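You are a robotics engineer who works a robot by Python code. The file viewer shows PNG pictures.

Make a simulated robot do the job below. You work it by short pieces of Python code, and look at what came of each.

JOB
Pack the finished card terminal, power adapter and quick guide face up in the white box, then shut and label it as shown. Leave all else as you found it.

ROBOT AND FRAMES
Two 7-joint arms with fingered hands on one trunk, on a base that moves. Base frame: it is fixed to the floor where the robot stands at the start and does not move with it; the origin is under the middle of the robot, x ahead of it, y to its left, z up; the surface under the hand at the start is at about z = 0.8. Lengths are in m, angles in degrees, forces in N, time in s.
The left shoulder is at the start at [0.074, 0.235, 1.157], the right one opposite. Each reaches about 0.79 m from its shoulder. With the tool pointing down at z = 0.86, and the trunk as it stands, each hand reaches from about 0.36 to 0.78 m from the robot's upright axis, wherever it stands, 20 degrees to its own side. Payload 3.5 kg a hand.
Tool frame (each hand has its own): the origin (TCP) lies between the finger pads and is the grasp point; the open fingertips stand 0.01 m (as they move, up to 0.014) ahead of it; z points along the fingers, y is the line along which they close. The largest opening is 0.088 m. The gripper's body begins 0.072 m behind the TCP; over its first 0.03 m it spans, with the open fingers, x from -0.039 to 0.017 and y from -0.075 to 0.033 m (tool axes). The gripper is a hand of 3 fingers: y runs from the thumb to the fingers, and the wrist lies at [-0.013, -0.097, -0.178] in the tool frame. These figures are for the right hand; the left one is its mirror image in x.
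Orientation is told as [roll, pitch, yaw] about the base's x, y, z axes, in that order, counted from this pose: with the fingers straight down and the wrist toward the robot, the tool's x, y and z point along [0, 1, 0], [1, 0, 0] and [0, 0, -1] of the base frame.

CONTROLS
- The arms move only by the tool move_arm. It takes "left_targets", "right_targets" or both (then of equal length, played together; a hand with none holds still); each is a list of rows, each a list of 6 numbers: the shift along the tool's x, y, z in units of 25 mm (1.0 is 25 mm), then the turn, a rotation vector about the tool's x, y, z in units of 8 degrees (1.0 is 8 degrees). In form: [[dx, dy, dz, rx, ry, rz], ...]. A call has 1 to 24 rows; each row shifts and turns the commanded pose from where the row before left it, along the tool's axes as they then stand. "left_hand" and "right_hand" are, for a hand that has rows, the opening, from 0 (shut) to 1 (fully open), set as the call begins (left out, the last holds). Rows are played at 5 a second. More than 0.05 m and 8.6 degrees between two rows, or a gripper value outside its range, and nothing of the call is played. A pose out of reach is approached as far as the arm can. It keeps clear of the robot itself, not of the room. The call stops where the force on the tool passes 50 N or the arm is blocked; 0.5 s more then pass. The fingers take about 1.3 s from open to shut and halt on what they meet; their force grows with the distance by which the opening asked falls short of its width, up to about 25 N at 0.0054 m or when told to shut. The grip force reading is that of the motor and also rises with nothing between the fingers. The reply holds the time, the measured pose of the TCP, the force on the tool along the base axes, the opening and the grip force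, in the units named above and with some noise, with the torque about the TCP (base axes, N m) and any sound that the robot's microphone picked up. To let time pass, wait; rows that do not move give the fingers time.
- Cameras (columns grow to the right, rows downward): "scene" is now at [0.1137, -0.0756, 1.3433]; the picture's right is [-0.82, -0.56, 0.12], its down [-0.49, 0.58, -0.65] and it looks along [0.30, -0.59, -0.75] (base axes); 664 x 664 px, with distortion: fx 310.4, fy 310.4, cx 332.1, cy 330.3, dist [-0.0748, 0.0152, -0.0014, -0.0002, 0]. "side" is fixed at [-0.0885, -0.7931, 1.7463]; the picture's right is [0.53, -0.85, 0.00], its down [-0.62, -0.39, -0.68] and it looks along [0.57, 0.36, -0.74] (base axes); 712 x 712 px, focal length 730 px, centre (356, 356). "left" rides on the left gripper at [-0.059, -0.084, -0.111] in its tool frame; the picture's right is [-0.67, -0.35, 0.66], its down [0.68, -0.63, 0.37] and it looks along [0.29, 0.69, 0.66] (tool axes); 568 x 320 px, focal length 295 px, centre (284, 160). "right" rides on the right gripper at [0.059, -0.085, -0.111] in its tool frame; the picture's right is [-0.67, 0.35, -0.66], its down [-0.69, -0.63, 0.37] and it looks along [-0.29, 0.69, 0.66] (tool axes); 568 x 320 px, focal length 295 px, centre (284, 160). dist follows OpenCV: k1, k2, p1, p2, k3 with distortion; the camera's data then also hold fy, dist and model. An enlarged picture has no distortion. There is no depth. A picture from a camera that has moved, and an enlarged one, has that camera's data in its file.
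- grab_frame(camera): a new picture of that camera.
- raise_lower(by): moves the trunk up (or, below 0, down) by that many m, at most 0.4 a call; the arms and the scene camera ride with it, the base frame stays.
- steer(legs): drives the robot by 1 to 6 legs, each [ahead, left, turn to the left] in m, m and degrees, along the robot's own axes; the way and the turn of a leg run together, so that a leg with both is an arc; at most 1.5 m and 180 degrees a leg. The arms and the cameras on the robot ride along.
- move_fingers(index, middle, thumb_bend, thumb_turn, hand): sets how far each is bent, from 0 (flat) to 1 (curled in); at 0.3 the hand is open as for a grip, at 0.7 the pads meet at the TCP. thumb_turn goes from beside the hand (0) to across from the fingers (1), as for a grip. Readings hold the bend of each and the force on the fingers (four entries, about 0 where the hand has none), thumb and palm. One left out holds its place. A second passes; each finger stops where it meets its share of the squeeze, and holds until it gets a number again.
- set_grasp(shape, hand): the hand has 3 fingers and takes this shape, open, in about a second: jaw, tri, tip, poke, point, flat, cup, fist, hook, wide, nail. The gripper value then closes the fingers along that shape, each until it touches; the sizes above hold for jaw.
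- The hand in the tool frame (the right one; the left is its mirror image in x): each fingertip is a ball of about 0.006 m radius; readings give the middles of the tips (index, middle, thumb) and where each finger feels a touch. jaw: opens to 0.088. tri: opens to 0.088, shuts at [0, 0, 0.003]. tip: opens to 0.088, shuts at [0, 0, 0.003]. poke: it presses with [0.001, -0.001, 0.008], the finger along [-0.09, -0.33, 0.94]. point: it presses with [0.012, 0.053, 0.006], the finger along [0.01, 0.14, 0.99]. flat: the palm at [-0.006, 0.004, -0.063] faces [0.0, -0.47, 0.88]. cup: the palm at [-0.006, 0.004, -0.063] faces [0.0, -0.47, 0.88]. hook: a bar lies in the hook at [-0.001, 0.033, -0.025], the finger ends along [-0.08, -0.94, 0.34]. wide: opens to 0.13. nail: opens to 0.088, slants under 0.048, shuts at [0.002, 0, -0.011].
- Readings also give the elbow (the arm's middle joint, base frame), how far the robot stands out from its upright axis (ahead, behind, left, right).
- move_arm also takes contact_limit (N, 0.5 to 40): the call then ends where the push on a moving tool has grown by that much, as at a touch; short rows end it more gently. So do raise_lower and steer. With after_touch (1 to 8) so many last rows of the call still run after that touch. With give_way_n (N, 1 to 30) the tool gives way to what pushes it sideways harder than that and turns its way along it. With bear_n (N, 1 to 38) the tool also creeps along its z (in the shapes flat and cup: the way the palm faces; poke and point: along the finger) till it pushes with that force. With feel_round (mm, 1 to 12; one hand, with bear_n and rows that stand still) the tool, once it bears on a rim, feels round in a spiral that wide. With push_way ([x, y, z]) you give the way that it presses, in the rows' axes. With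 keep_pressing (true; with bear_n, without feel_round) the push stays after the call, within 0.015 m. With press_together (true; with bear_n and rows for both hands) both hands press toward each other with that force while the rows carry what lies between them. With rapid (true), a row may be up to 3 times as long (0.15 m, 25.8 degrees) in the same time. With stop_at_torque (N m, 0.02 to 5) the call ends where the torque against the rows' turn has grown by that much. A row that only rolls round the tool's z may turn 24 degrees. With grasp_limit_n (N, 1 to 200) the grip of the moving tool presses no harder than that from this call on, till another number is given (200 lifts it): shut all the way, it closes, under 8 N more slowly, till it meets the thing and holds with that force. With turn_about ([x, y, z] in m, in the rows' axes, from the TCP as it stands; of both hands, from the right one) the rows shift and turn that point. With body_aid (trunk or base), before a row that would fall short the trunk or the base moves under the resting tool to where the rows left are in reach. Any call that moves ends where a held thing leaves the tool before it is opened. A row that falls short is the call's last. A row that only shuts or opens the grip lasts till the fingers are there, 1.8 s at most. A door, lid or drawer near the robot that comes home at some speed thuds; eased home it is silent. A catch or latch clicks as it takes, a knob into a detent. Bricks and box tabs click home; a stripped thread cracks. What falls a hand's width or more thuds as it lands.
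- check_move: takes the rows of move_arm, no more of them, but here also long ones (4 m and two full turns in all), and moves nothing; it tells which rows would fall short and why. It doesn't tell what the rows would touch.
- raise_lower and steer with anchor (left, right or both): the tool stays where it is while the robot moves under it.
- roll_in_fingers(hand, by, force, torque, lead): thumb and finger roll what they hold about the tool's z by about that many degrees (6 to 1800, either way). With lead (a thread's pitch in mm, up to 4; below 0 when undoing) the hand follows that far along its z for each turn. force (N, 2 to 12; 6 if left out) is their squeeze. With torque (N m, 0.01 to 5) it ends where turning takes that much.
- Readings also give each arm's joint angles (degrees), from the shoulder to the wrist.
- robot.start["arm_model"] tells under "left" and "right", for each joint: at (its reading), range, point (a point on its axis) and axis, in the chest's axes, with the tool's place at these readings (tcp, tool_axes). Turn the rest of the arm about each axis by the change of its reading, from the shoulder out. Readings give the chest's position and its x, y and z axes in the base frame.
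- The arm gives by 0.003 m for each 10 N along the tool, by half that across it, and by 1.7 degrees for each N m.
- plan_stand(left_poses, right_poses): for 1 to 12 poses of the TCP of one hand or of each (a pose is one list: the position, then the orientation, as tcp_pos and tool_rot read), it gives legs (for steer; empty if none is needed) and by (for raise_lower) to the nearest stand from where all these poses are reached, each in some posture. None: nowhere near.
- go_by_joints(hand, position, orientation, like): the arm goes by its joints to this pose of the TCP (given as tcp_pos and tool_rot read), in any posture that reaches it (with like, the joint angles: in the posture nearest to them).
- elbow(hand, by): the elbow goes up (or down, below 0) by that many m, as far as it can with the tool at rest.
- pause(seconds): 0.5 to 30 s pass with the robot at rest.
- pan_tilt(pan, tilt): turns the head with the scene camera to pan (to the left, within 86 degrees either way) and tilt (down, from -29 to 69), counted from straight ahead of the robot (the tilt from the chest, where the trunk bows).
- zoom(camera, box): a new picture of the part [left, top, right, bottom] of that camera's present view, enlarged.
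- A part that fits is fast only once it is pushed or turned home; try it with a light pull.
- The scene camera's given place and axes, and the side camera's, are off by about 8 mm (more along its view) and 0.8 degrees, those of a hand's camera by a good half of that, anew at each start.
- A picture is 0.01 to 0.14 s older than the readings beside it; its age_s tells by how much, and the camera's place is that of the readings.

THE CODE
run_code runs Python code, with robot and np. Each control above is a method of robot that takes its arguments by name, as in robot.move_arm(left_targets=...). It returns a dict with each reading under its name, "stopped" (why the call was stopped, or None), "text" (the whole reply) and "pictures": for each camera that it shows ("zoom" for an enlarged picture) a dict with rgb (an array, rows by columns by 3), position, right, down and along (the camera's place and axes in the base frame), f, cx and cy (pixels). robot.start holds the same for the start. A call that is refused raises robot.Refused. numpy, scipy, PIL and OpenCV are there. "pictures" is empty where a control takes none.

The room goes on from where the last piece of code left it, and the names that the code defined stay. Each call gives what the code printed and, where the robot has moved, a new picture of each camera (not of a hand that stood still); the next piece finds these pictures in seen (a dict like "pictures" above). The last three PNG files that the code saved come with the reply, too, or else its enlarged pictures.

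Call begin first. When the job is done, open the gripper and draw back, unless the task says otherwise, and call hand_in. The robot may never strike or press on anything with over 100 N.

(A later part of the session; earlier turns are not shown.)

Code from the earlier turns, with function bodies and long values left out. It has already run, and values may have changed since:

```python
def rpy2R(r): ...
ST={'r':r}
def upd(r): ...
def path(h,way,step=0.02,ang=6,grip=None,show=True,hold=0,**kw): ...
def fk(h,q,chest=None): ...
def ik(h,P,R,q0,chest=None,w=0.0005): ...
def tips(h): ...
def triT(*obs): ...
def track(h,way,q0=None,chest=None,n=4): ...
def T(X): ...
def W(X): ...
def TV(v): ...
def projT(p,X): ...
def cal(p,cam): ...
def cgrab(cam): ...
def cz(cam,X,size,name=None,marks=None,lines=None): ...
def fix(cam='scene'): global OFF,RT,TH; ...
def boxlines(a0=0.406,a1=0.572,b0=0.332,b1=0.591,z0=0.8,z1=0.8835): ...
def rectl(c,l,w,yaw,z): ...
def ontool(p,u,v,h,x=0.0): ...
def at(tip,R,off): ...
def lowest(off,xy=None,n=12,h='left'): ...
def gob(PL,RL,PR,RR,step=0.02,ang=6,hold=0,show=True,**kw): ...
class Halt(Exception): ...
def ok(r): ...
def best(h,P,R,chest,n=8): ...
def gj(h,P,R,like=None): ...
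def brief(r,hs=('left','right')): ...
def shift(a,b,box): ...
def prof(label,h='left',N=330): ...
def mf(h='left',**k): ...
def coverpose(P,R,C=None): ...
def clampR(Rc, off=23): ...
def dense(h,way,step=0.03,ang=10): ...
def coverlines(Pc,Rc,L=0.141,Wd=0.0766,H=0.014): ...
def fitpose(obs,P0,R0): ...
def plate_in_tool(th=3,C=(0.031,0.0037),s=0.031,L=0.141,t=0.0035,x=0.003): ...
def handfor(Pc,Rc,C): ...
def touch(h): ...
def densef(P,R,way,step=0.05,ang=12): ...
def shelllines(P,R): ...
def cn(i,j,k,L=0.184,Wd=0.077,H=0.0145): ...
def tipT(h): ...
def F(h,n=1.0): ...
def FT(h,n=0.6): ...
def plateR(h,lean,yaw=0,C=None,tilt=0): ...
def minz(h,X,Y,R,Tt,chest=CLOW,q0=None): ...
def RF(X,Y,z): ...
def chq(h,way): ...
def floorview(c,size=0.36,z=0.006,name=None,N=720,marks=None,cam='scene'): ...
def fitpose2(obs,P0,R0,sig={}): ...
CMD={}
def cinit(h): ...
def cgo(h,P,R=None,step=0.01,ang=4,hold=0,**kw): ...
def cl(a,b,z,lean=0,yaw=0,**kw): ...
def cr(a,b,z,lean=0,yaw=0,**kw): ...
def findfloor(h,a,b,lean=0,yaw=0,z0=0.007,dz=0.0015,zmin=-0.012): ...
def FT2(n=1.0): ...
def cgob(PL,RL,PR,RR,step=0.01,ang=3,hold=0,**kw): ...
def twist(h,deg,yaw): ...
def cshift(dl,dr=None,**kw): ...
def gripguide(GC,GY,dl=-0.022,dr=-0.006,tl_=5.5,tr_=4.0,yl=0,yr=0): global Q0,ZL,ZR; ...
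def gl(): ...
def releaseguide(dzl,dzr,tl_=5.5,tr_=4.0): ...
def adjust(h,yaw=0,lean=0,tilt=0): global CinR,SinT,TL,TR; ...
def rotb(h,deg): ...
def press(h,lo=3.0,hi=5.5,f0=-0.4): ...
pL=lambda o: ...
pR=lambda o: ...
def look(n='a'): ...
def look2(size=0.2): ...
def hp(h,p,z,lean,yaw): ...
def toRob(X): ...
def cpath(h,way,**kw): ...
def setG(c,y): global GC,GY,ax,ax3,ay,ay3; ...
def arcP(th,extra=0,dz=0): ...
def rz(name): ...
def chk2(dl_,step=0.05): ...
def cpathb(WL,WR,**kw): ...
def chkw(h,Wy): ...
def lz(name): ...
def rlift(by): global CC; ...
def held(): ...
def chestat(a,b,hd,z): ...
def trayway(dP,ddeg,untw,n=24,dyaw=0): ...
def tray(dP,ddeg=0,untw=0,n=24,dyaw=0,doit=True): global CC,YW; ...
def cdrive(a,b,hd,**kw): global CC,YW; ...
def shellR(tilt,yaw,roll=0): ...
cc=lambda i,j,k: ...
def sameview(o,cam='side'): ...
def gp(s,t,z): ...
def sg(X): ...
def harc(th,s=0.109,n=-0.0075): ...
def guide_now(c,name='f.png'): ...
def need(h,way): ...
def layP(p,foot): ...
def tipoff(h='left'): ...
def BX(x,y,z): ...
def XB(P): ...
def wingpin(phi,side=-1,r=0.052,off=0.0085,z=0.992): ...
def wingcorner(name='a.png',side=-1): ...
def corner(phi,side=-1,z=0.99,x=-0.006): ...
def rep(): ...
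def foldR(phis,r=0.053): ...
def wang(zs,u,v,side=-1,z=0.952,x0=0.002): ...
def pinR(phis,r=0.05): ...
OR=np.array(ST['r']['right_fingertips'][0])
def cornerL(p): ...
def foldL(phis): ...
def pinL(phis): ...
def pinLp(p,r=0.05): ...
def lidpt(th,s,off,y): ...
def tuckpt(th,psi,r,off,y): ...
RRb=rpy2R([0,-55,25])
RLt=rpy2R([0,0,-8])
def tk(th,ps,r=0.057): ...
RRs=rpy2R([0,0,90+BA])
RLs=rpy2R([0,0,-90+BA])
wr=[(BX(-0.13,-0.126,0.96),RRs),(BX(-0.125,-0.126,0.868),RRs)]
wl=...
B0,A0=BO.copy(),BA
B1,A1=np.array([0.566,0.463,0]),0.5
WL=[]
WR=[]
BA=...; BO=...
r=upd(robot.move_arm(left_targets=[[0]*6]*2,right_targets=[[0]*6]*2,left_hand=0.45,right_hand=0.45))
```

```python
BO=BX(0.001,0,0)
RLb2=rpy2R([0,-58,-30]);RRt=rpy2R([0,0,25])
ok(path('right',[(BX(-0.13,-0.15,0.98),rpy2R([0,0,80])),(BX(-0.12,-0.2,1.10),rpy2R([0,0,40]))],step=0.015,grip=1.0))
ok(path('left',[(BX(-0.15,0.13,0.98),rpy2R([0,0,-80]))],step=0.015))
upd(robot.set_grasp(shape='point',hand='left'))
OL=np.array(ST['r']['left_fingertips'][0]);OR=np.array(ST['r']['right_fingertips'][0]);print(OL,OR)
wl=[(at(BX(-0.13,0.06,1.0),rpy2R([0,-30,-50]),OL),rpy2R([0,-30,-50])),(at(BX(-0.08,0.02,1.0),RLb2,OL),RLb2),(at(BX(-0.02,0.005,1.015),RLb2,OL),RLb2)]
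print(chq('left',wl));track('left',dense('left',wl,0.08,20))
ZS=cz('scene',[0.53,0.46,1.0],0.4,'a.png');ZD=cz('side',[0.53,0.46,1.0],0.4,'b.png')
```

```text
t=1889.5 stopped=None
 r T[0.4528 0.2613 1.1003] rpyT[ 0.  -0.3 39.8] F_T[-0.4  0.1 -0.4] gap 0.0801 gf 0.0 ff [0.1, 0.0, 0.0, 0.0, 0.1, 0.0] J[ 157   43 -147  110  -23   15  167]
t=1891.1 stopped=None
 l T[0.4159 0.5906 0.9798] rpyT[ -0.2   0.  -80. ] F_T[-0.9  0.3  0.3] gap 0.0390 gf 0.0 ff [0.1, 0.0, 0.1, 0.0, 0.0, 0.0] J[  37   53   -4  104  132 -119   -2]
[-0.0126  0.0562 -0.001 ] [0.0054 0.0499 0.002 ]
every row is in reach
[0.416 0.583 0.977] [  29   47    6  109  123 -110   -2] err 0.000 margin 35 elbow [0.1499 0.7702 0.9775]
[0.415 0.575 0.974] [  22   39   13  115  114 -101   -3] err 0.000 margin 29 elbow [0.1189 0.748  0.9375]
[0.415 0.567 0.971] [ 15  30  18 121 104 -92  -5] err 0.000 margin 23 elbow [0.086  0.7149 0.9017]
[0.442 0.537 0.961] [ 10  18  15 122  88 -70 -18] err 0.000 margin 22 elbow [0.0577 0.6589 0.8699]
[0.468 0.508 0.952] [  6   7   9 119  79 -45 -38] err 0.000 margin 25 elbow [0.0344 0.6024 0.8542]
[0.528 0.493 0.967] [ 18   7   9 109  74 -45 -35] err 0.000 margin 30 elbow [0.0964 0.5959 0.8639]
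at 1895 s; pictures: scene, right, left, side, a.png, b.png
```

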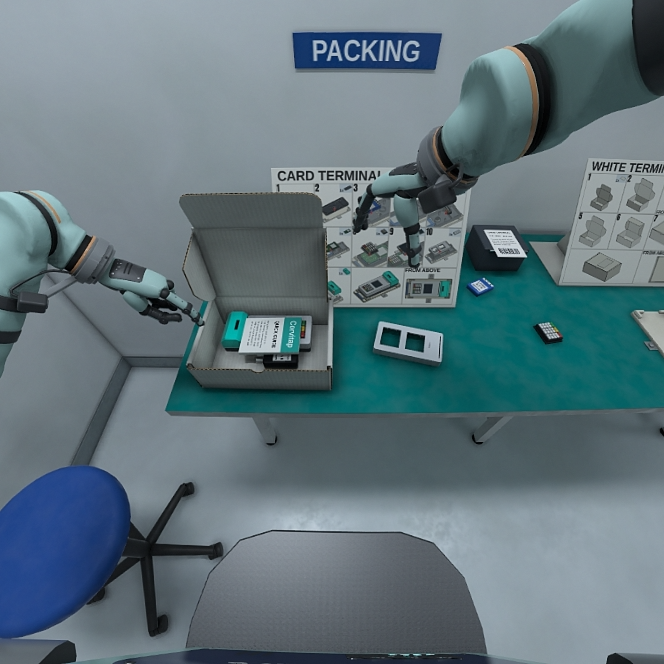

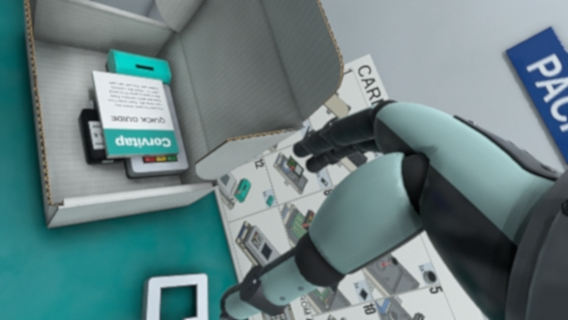

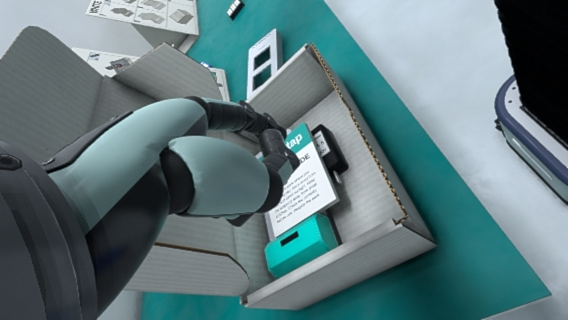

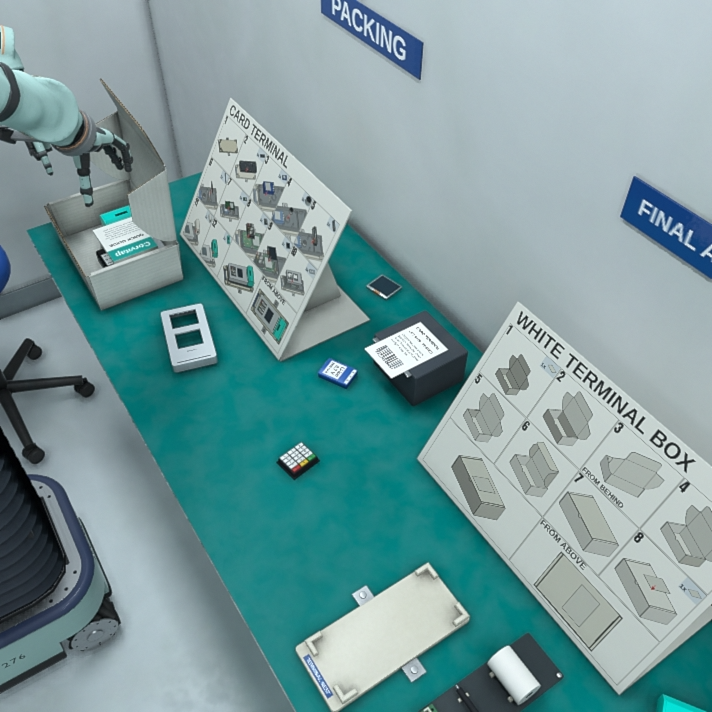

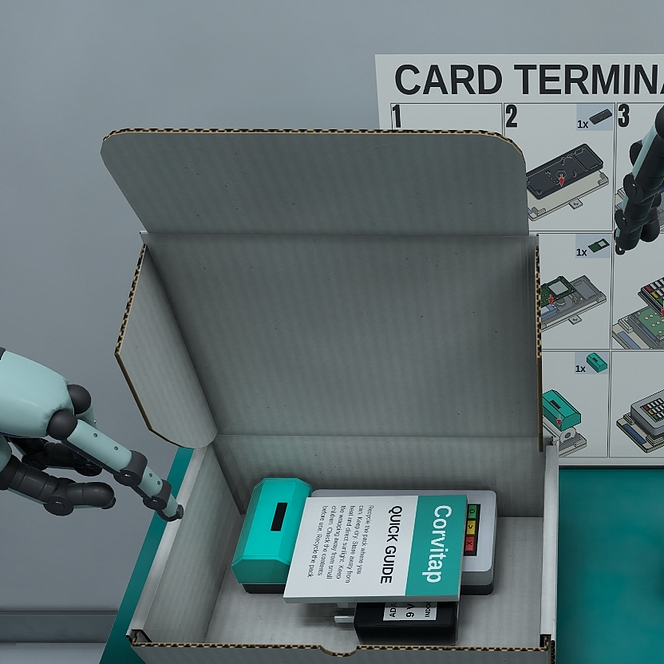

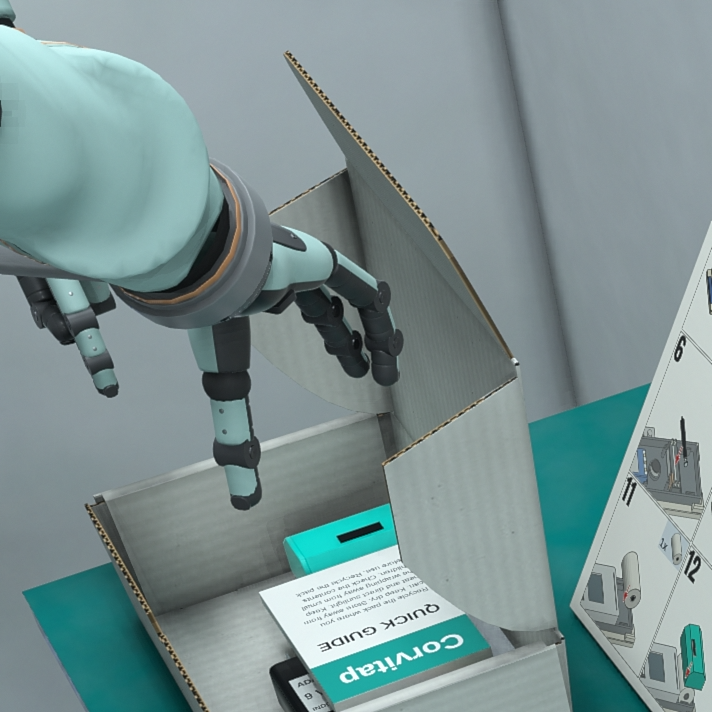

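```python
for k,(s,d) in {'lidTR':((538,234),(515,362)),'wingR':((540,353),(384,464)),'tuckL':((118,130),(287,53)),'hingeR':((548,437),(561,637))}.items(): print(k,XB(triT((ZS,)+s,(ZD,)+d)[0]))
print(T(ST['r']['right_elbow']))
r=upd(robot.elbow(hand='right',by=-0.15));brief(r,('right',));print(T(r['right_elbow']),r['text'][:300])
```

```text
lidTR [ 0.0088 -0.1194  1.0439]
wingR [-0.0656 -0.1216  1.015 ]
tuckL [-0.0094  0.0963  1.1159]
hingeR [ 0.0008 -0.1241  0.881 ]
[0.1854 0.0563 1.442 ]
t=1897.9 stopped=None
 r T[0.4529 0.2617 1.1001] rpyT[ 0.  -0.2 39.7] F_T[-0.3 -0.1 -0.5] gap 0.0801 gf 0.0 ff [0.1, 0.0, 0.1, 0.0, 0.1, 0.0] J[ 157   43 -147  110  -22   15  166]
  >> right hand out of reach, approached as far as the arm can: row 1
[0.1854 0.0563 1.442 ] t: 1897.9
left_tcp_pos: [0.6278, 0.354, 0.9799]
left_tool_rot: [-0.3, -0.1, -105.2]
left_wrist_force: [0.0, -0.4, -0.7]
left_torque: [0.0, 0.0, 0.01]
left_finger_gap: 0.0806
left_gripper_force: 0.1
left_shape: point
left_bend: [0.29, 1.0, 0.98, 0.87]
left_finger forces: [0.0, 0.0, 0.0, 0.0, 0.1, 0.1
at 1898 s; pictures: scene, side
```

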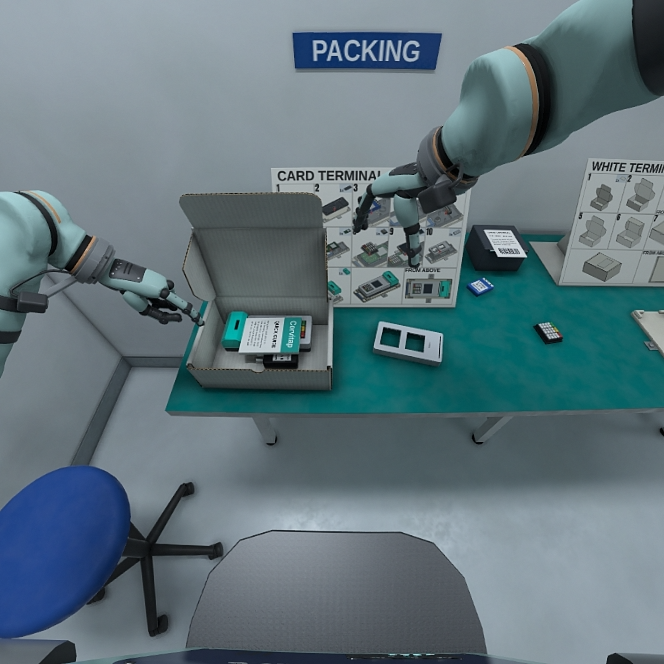

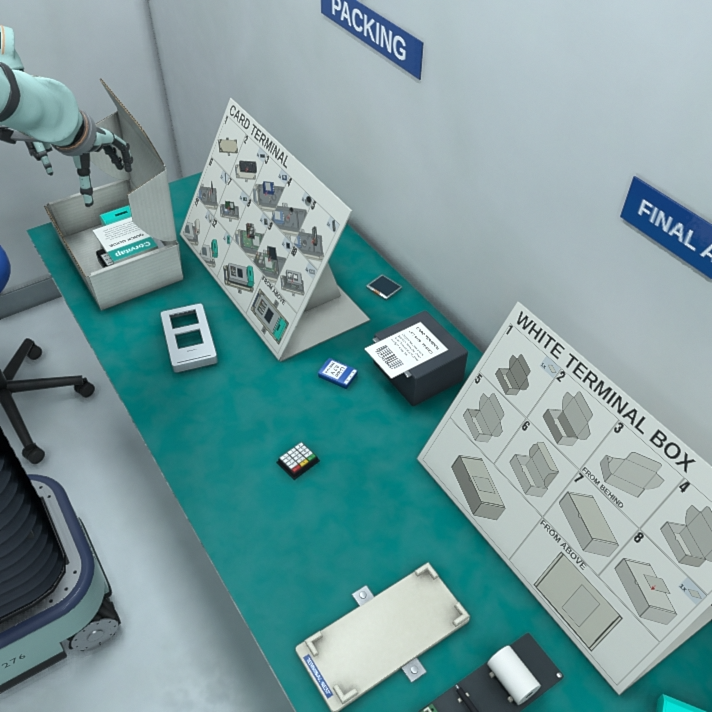

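```python
Pm=np.array([0.48,0.08,1.10]);Rm=rpy2R([0,0,50])
print(chq('right',[(Pm,Rm)]))
q1=track('right',dense('right',[(Pm,Rm)],0.08,20))
q2,e=ik('right',Pm,rpy2R([0,0,25]),np.array([83,72,-66,117,91,-75,71.]),None);print(q2,e)
for s in np.linspace(0,1,7):
    o=fk('right',q1+(q2-q1)*s,None);print(np.round(o[0],3),np.round(o[2][3],3))
```

```text
every row is in reach
[0.462 0.201 1.1  ] [ 152   56 -145  109  -35   23  160] err 0.000 margin 2 elbow [ 0.1897 -0.0129  1.417 ]
[0.471 0.141 1.1  ] [ 148   66 -144  105  -38   32  145] err 0.000 margin 3 elbow [ 0.1816 -0.065   1.3913]
[0.48 0.08 1.1 ] [ 143   74 -142   99  -39   43  129] err 0.000 margin 5 elbow [ 0.1722 -0.101   1.3658]
[ 84.5588  82.1351 -58.0699 108.9647 110.2074 -76.2681  46.748 ] 1.5927652906202093e-07
[0.48 0.08 1.1 ] [ 0.172 -0.101  1.366]
[0.521 0.153 1.138] [ 0.188 -0.109  1.342]
[0.56  0.174 1.178] [ 0.198 -0.119  1.318]
[0.586 0.153 1.189] [ 0.203 -0.129  1.294]
[0.584 0.119 1.167] [ 0.203 -0.14   1.27 ]
[0.547 0.094 1.128] [ 0.198 -0.152  1.248]
[0.48 0.08 1.1 ] [ 0.188 -0.163  1.228]
at 1900 s; pictures: scene, side
```

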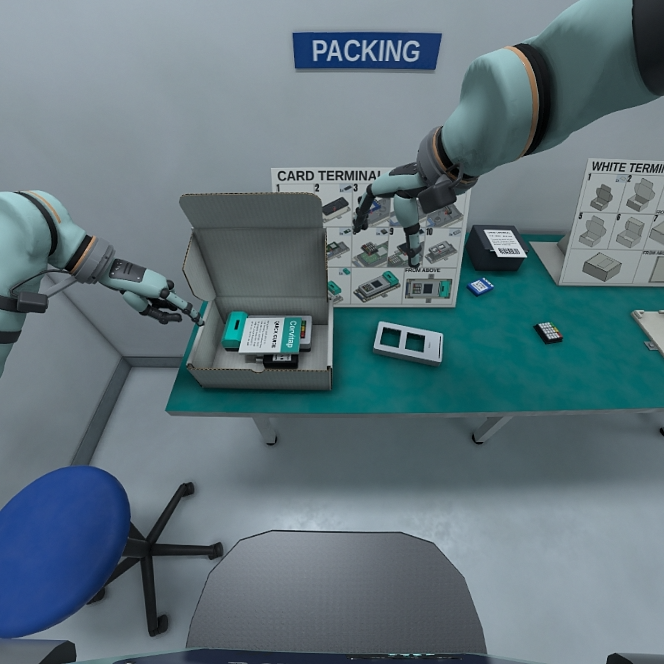

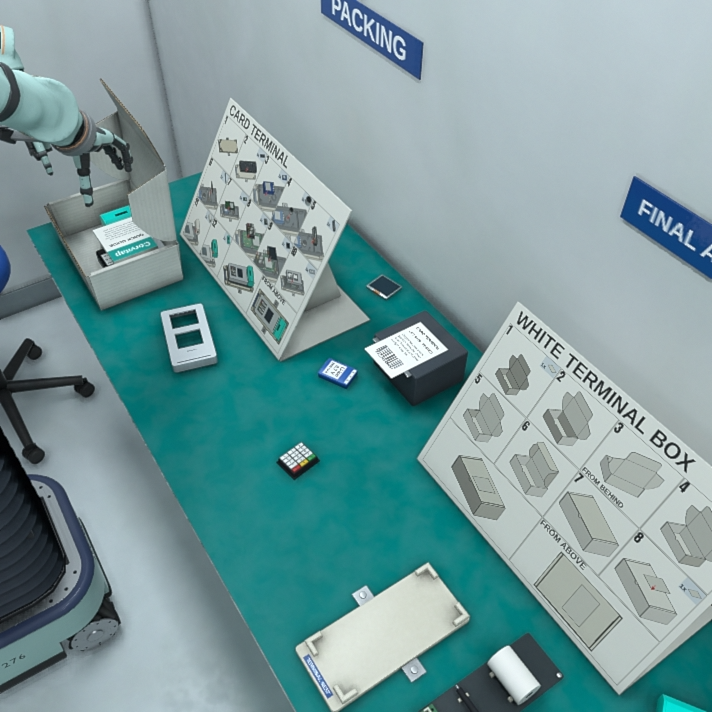

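```python
ok(path('right',[(Pm,Rm)],step=0.02))
ok(gj('right',Pm,rpy2R([0,0,25]),q2))
wr=[(at(BX(0.0,-0.22,1.15),RRt,OR),RRt),(at(BX(0.025,0.0,1.15),RRt,OR),RRt)]
need('right',wr)
q=track('right',dense('right',wr,0.1,20))
track('right',[(at(tuckpt(0,p,0.06,0.008,0.0),RRt,OR),RRt) for p in (15,50,100)]+[(at(tuckpt(t,102,0.06,0.008,0.0),rpy2R([0,-t*0.4,25]),OR),rpy2R([0,-t*0.4,25])) for t in (20,40,65)],q)
ok(path('right',wr,step=0.015))
ok(path('left',wl,step=0.015));cinit('left');cinit('right')
ok(cgo('right',at(tuckpt(-3,17,0.06,0.02,0.0),RRt,OR),RRt,step=0.008,contact_limit=3))
ok(cgo('left',at(lidpt(-1,0.135,-0.0075,0.003),RLb2,OL),RLb2,step=0.004,contact_limit=2));rep()
ZS=cz('scene',[0.53,0.46,1.0],0.4,'a.png');ZD=cz('side',[0.53,0.46,1.0],0.4,'b.png')
```

```text
t=1905.2 stopped=None
 r T[0.4777 0.0802 1.0993] rpyT[ 0.4  0.  50.1] F_T[0.2 0.1 0.3] gap 0.0801 gf 0.0 ff [0.0, 0.1, 0.0, 0.0, 0.0, 0.0] J[ 139   78 -134  100  -49   46  135]
t=1908.6 stopped=None
 r T[0.4804 0.0805 1.0998] rpyT[ 0.1  0.2 24.8] F_T[-0.9  0.  -0.7] gap 0.0801 gf 0.1 ff [0.0, 0.0, 0.1, 0.0, 0.0, 0.0] J[ 84  82 -57 110 110 -77  48]
[0.503 0.149 1.126] [ 93  70 -61 103 109 -83  56] err 0.000 margin 41 elbow [ 0.2417 -0.118   1.2377]
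[0.526 0.217 1.152] [101  57 -64  93 109 -87  61] err 0.000 margin 51 elbow [ 0.2816 -0.0601  1.2535]
[0.534 0.29  1.152] [106  46 -67  85 107 -87  66] err 0.000 margin 57 elbow [ 0.3057 -0.0006  1.2633]
[0.541 0.364 1.152] [112  34 -72  73 106 -85  67] err 0.000 margin 57 elbow [0.316  0.0684 1.2745]
[0.549 0.437 1.152] [118  19 -77  55 109 -81  62] err 0.000 margin 42 elbow [0.308  0.1499 1.2827]
[0.517 0.437 1.105] [115  24 -81  71 103 -77  74] err 0.000 margin 47 elbow [0.3154 0.1234 1.2736]
[0.484 0.437 1.089] [115  26 -83  82 100 -77  83] err 0.000 margin 49 elbow [0.3149 0.1106 1.2786]
[0.465 0.437 1.042] [112  26 -85  89  93 -74  90] err 0.000 margin 49 elbow [0.3206 0.1064 1.2608]
[0.415 0.436 1.003] [108  27 -88 106  74 -80 113] err 0.000 margin 38 elbow [0.3259 0.0967 1.2403]
[0.38  0.436 0.951] [101  23 -93 115  58 -91 131] err 0.000 margin 29 elbow [0.3317 0.1053 1.1929]
[0.363 0.437 0.873] [  86   16 -100  112   36 -102  141] err 0.000 margin 31 elbow [0.3221 0.1107 1.0979]
t=1917.2 stopped=None
 r T[0.5464 0.4376 1.1533] rpyT[-0.2 -0.  25.3] F_T[-0.1  0.7  0.7] gap 0.0801 gf 0.1 ff [0.1, 0.1, 0.0, 0.0, 0.0, 0.0] J[114  18 -67  56 103 -88  65]
t=1921.5 stopped=None
 l T[0.5307 0.4924 0.9682] rpyT[  0.1 -58.3 -30.2] F_T[-0.5  0.8 -0.3] gap 0.0806 gf 0.1 ff [0.0, 0.0, 0.1, 0.0, 0.0, 0.1] J[ 17  14   3 109  73 -36 -32]
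L [ 0.7  0.3 -1.5] [0.1, 0.1] R [ 0.9 -0.3  0. ] [0.0, 0.0] tipL [-0.0075  0.0033  1.0132] tipR [0.0152 0.0001 1.1065] err [-2. -1. -1.] [1. 0. 1.]
at 1927 s; pictures: scene, right, left, side, a.png, b.png
```

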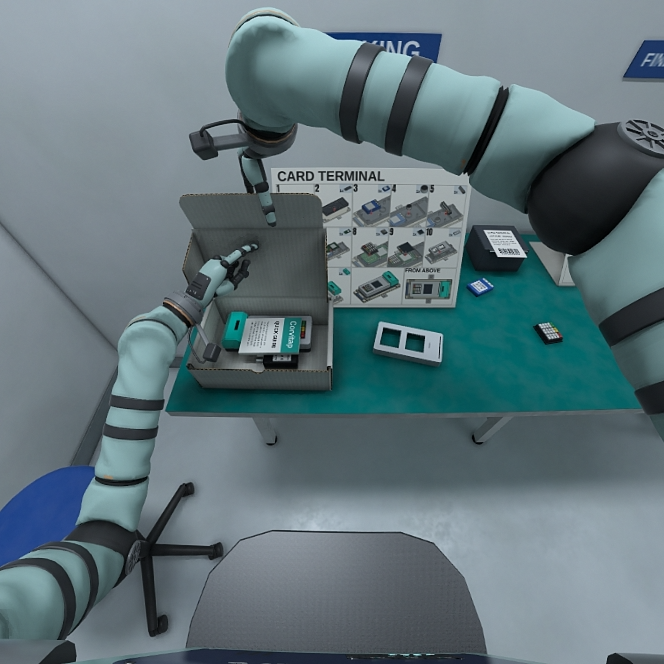

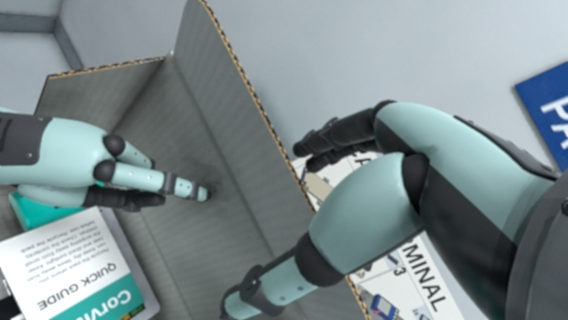

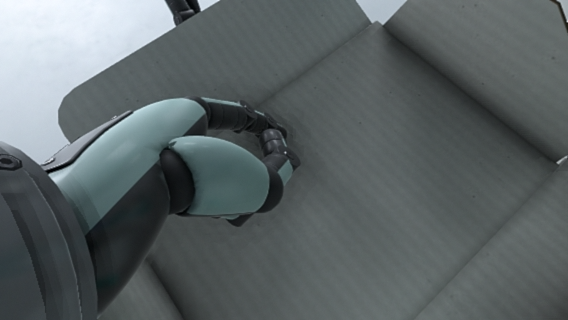

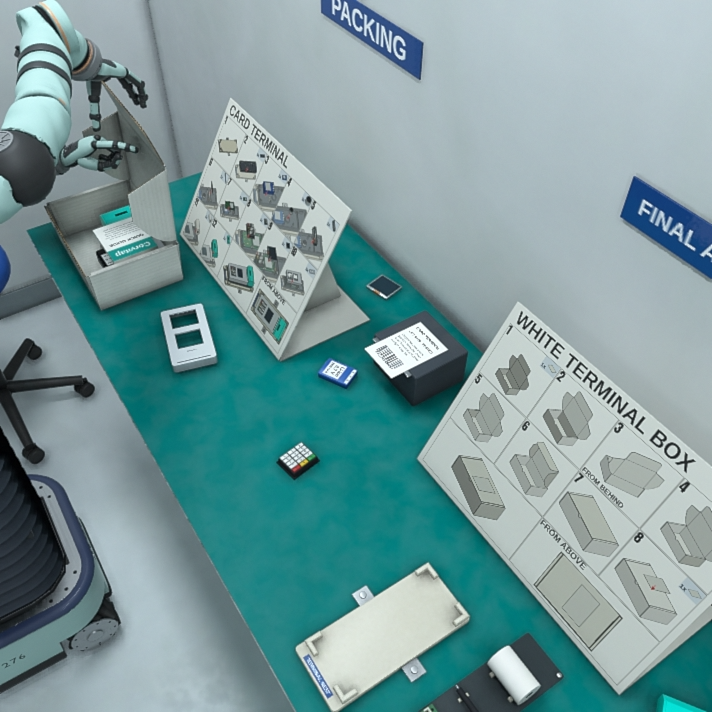

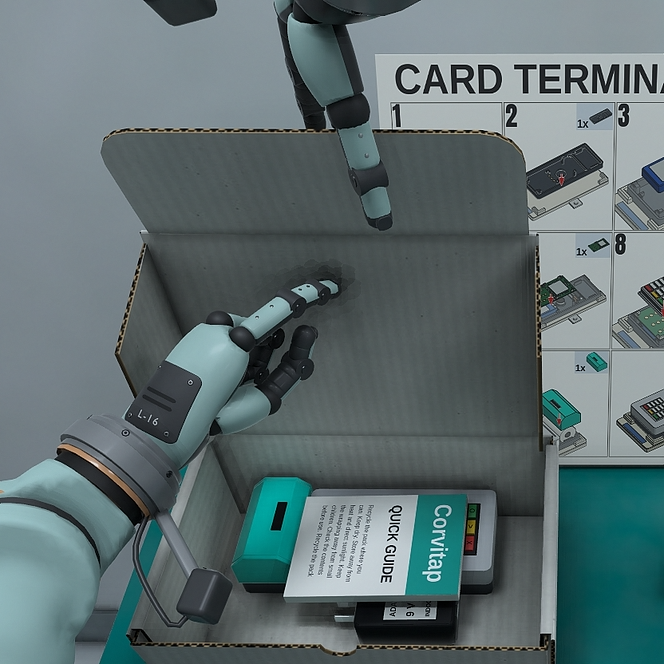

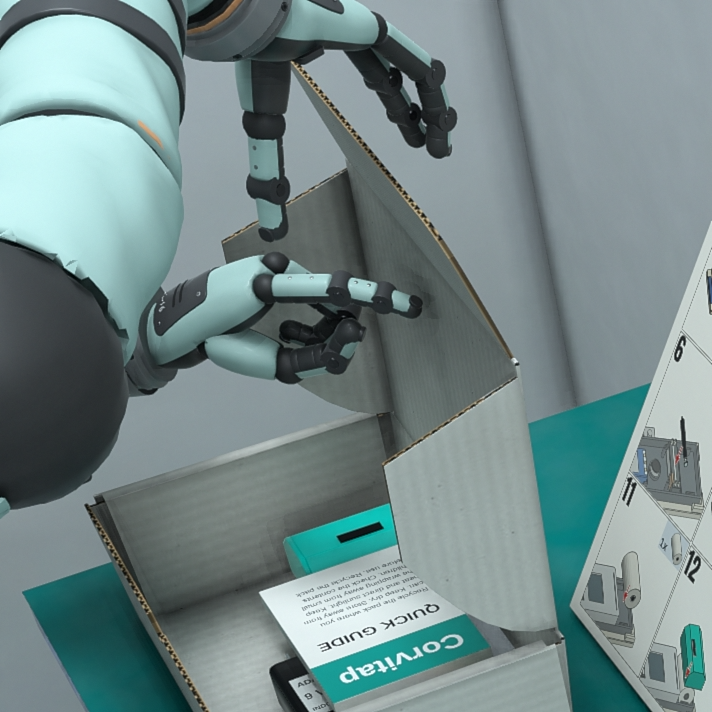

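```python
def tkR(th,ps,r=0.06,R=None):
    R=RRt if R is None else R
    return (at(tuckpt(th,ps,r,0.0075,0.0),R,OR),R)
for a0,a1 in ((5,30),(30,50),(50,70)):
    r=cpath('right',[tkR(1,p) for p in np.linspace(a0,a1,6)[1:]],contact_limit=7);print(a1);rep();ok(r)
def BL(): return [[BX(0,s*0.126,0.8835),BX(-0.165,s*0.126,0.8835)] for s in (1,-1)]+[[BX(0,-0.12,0.8825),BX(0,0.12,0.8825)]]
ZS=cz('scene',[0.51,0.46,0.97],0.4,'a.png',lines=BL());ZD=cz('side',[0.51,0.46,0.97],0.4,'b.png',lines=BL())
```

```text
30
L [-5.9  1.5 -0.7] [5.3, 0.1] R [3.6 0.8 0.8] [3.3, 0.0] tipL [-0.0067  0.0035  1.0136] tipR [-0.0272 -0.0021  1.0965] err [-2. -1.  1.] [-1. -1. -1.]
50
L [-7.4  1.2 -1.3] [7.4, 0.0] R [4.1 0.5 1.9] [4.4, 0.0] tipL [-0.0093  0.0031  1.0131] tipR [-0.0451 -0.0001  1.0867] err [-4. -0. -1.] [-1. -1.  0.]
70
L [-2.8 -0.3 -0.4] [3.3, 0.1] R [2.7 0.2 2.5] [3.1, 0.1] tipL [-0.0068  0.0048  1.0164] tipR [-0.0666 -0.0046  1.0674] err [-3. -0.  0.] [-1. -0.  0.]
at 1937 s; pictures: scene, right, left, side, a.png, b.png
```

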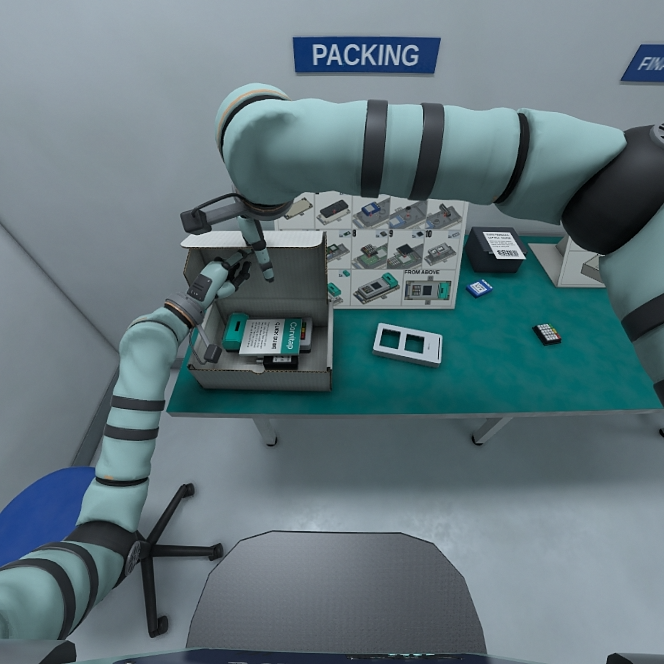

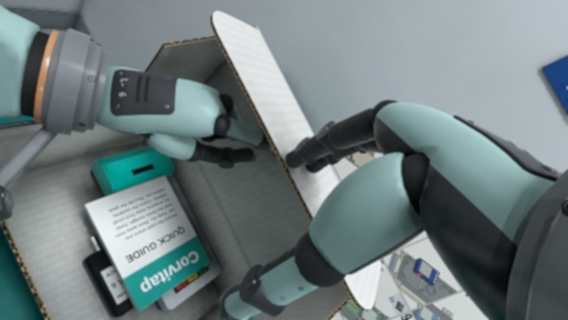

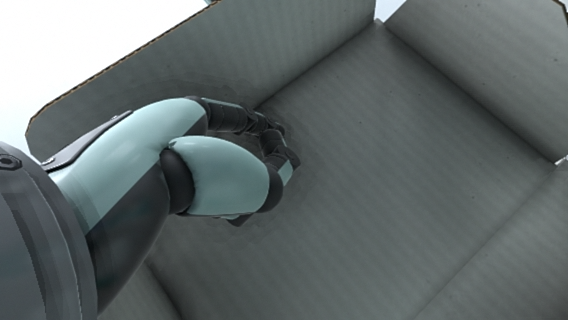

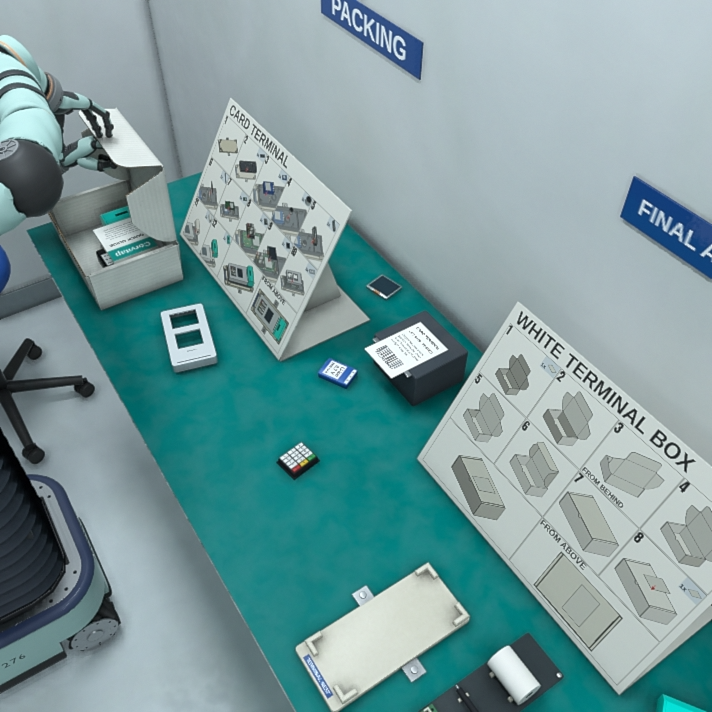

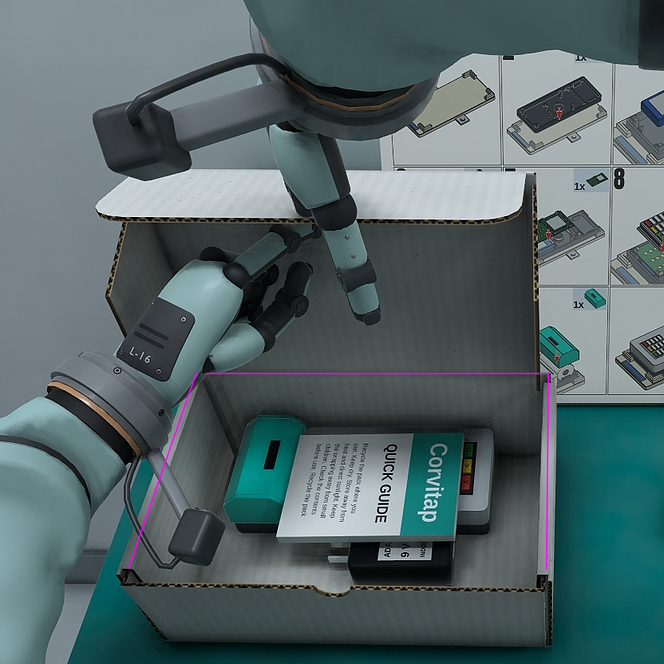

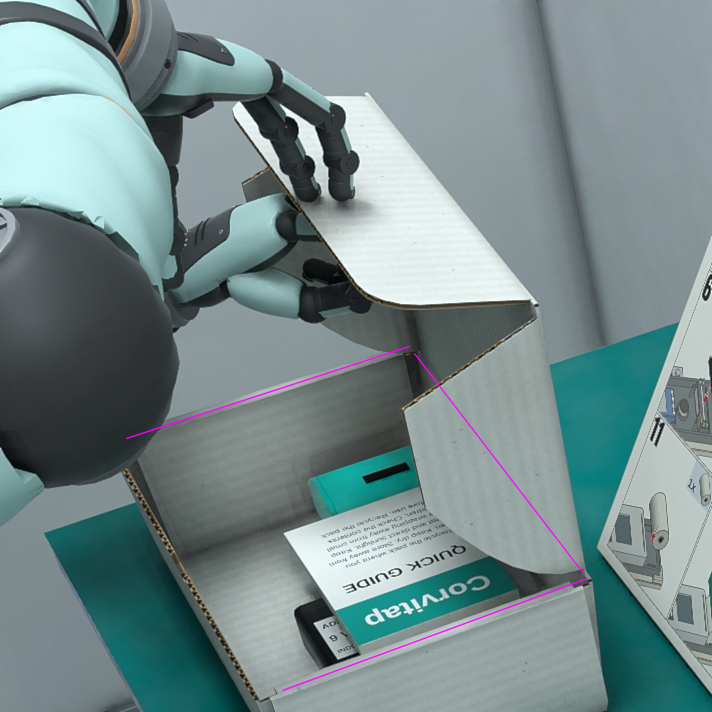

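```python
print(ST['r']['right_fingertips'],OR)
ok(cgo('left',at(lidpt(-1,0.108,-0.0075,0.003),RLb2,OL),RLb2,step=0.004,contact_limit=5));rep()
r=cpath('right',[tkR(1,p,r=rr) for p,rr in zip(np.linspace(70,92,7)[1:],np.linspace(0.06,0.054,7)[1:])],contact_limit=7);rep();ok(r)
print(ST['r']['right_fingertips'],[XB(t) for t in tips('right')])
ZS=cz('scene',[0.51,0.46,0.97],0.4,'a.png',lines=BL());ZD=cz('side',[0.51,0.46,0.97],0.4,'b.png',lines=BL())
```

```text
[[0.0053, 0.0398, 0.0042], [-0.0091, 0.05, 0.0039], [-0.0001, -0.0494, 0.0006]] [0.0054 0.0499 0.002 ]
L [-1.7 -0.   0.2] [2.0, 0.1] R [1.  0.6 2.4] [2.0, 0.1] tipL [-0.0079  0.0044  0.9872] tipR [-0.0638 -0.0044  1.0685] err [-2. -0.  0.] [-1. -1.  1.]
L [-0.9  0.  -0.1] [0.6, 0.0] R [-0.1 -0.   4.1] [0.1, 3.2] tipL [-0.0063  0.0058  0.9867] tipR [-0.0576 -0.0012  1.0486] err [-2. -0.  0.] [-1. -1.  1.]
[[0.0052, 0.0496, 0.0019], [-0.0088, 0.0504, 0.0032], [-0.0001, -0.0494, 0.0006]] [array([-0.0576, -0.0012,  1.0486]), array([-0.051 , -0.0136,  1.0474]), array([-0.1455, -0.0471,  1.0493])]
at 1944 s; pictures: scene, right, left, side, a.png, b.png
```

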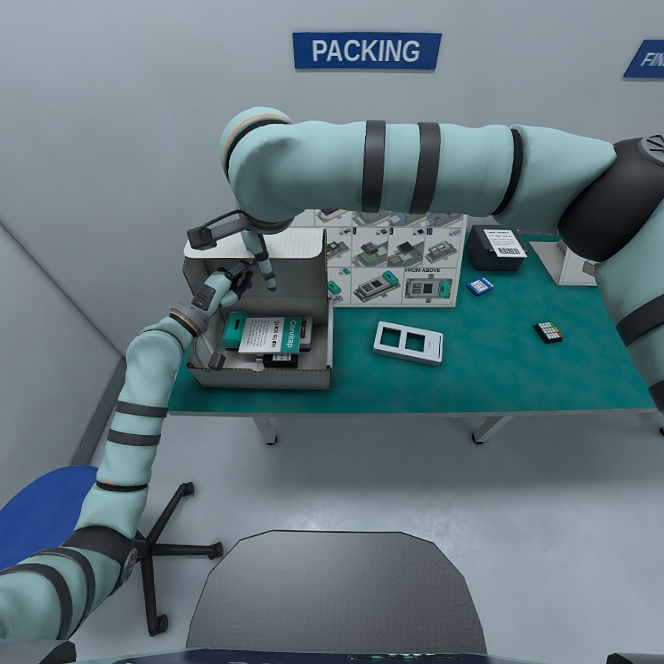

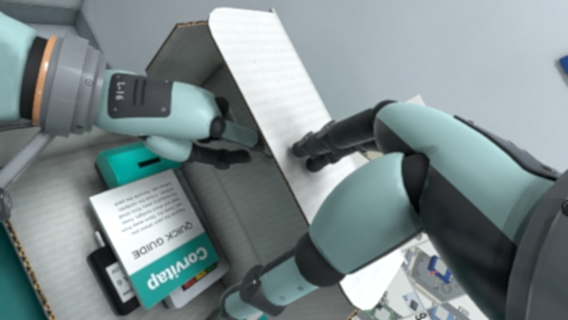

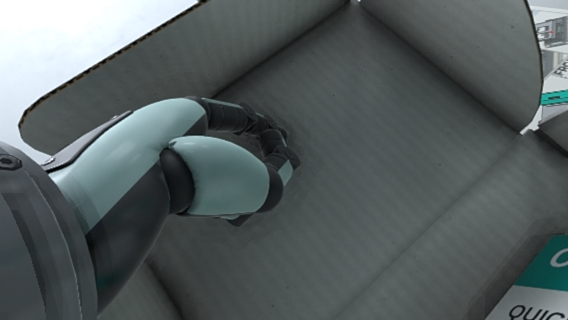

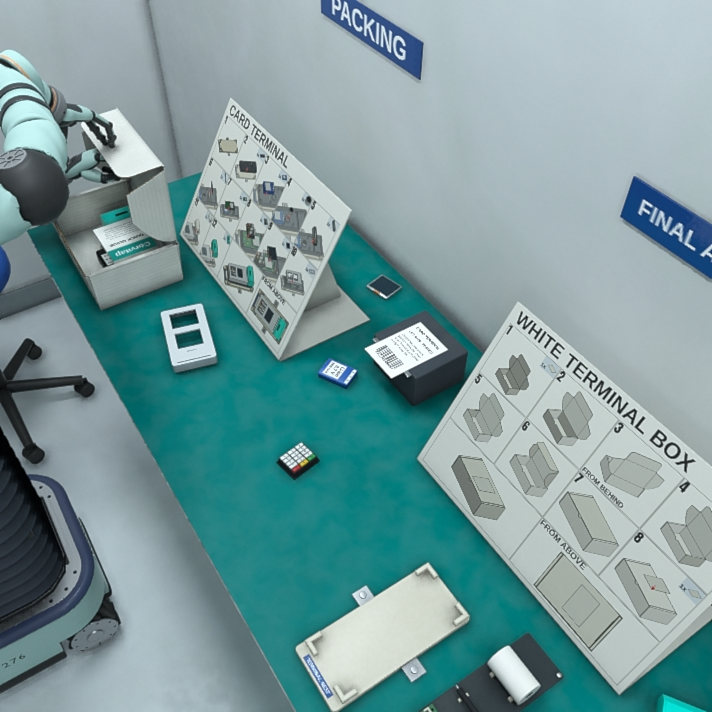

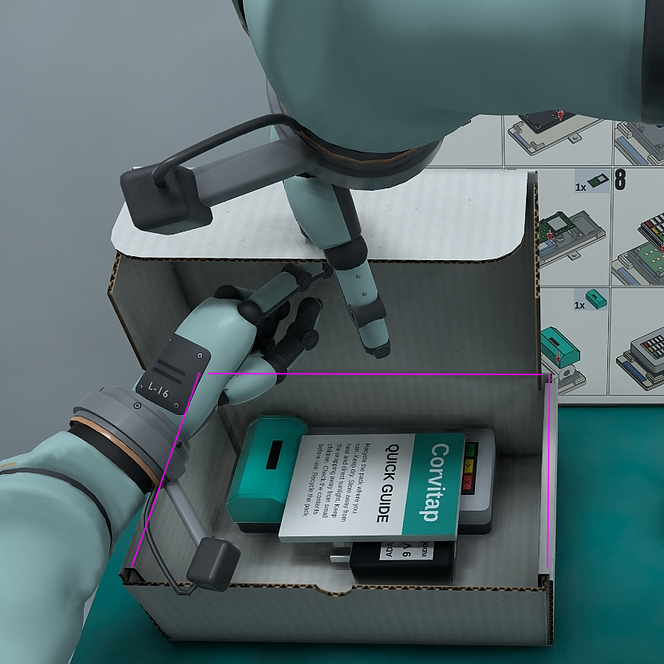

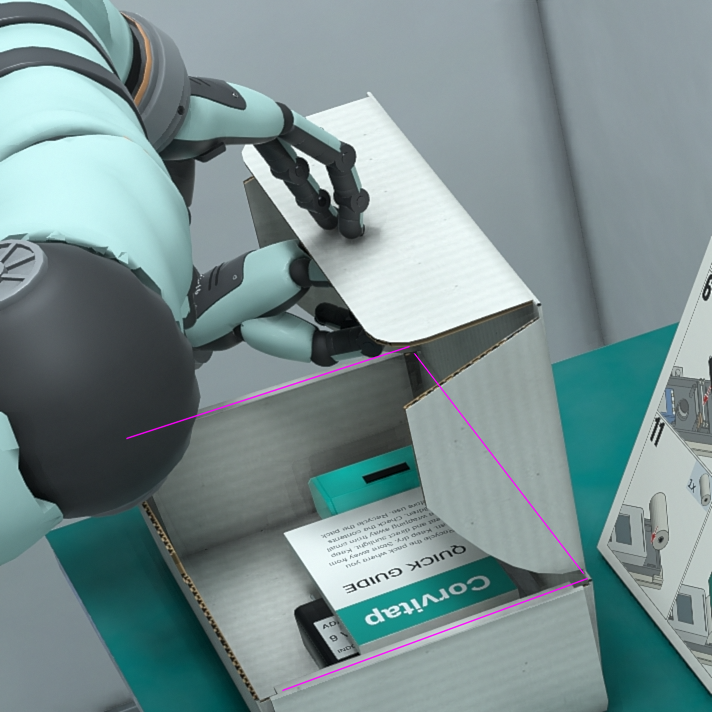

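```python
way=[(at(BX(-0.11,0.055,0.992),RLb2,OL),RLb2),(at(BX(-0.17,0.12,1.0),rpy2R([0,-25,-55]),OL),rpy2R([0,-25,-55])),(at(BX(-0.12,0.22,1.0),rpy2R([0,0,-70]),OL),rpy2R([0,0,-70]))]
need('left',way);ok(path('left',way,step=0.012));cinit('left');rep()
OM=np.array(ST['r']['right_fingertips'][1]);print(XB(tips('right')[1]))
def cl(th,ps,r=0.052,y=-0.0136):
    R=rpy2R([0,-th*0.55,25]);return (at(tuckpt(th,ps,r,0.0075,y),R,OM),R)
print(cl(0,92)[0]-CMD['right'][0])
for a0,a1 in ((0,15),(15,30)):
    r=cpath('right',[cl(t,92+t*0.1) for t in np.linspace(a0,a1,6)[1:]],contact_limit=6);print(a1);rep();ok(r)
ZS=cz('scene',[0.49,0.46,0.93],0.4,'a.png');ZD=cz('side',[0.49,0.46,0.93],0.4,'b.png')
```

```text
t=1952.2 stopped=None
 l T[0.4399 0.7406 0.9988] rpyT[ -0.1  -0.1 -70. ] F_T[ 0.2  0.3 -0.4] gap 0.0001 gf 0.1 ff [0.0, 0.0, 0.0, 0.0, 0.1, 0.0] J[  37   77  -13   82  144 -104  -28]
L [-0.2 -1.2 -0.7] [0.1, 0.1] R [0.5 0.2 3.4] [0.1, 2.3] tipL [-0.1185  0.2243  0.9992] tipR [-0.0576 -0.0012  1.0495] err [ 0.  0. -0.] [-1. -1.  2.]
[-0.0511 -0.0136  1.0482]
[-0.0015 -0.0009  0.0022]
15
L [-0.2  0.5 -0.6] [0.1, 0.0] R [-0.1 -0.2  1.6] [0.0, 2.5] tipL [-0.1185  0.2243  0.9992] tipR [-0.1    -0.0004  1.0311] err [ 0.  0. -0.] [-1.  1.  2.]
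30
L [-0.7 -0.2  0.2] [0.0, 0.1] R [ 0.5 -0.4 -0.1] [0.0, 0.1] tipL [-0.1183  0.2243  0.9991] tipR [-0.1333  0.001   0.9986] err [ 0.  0. -0.] [-1.  2.  0.]
at 1960 s; pictures: scene, right, left, side, a.png, b.png
```

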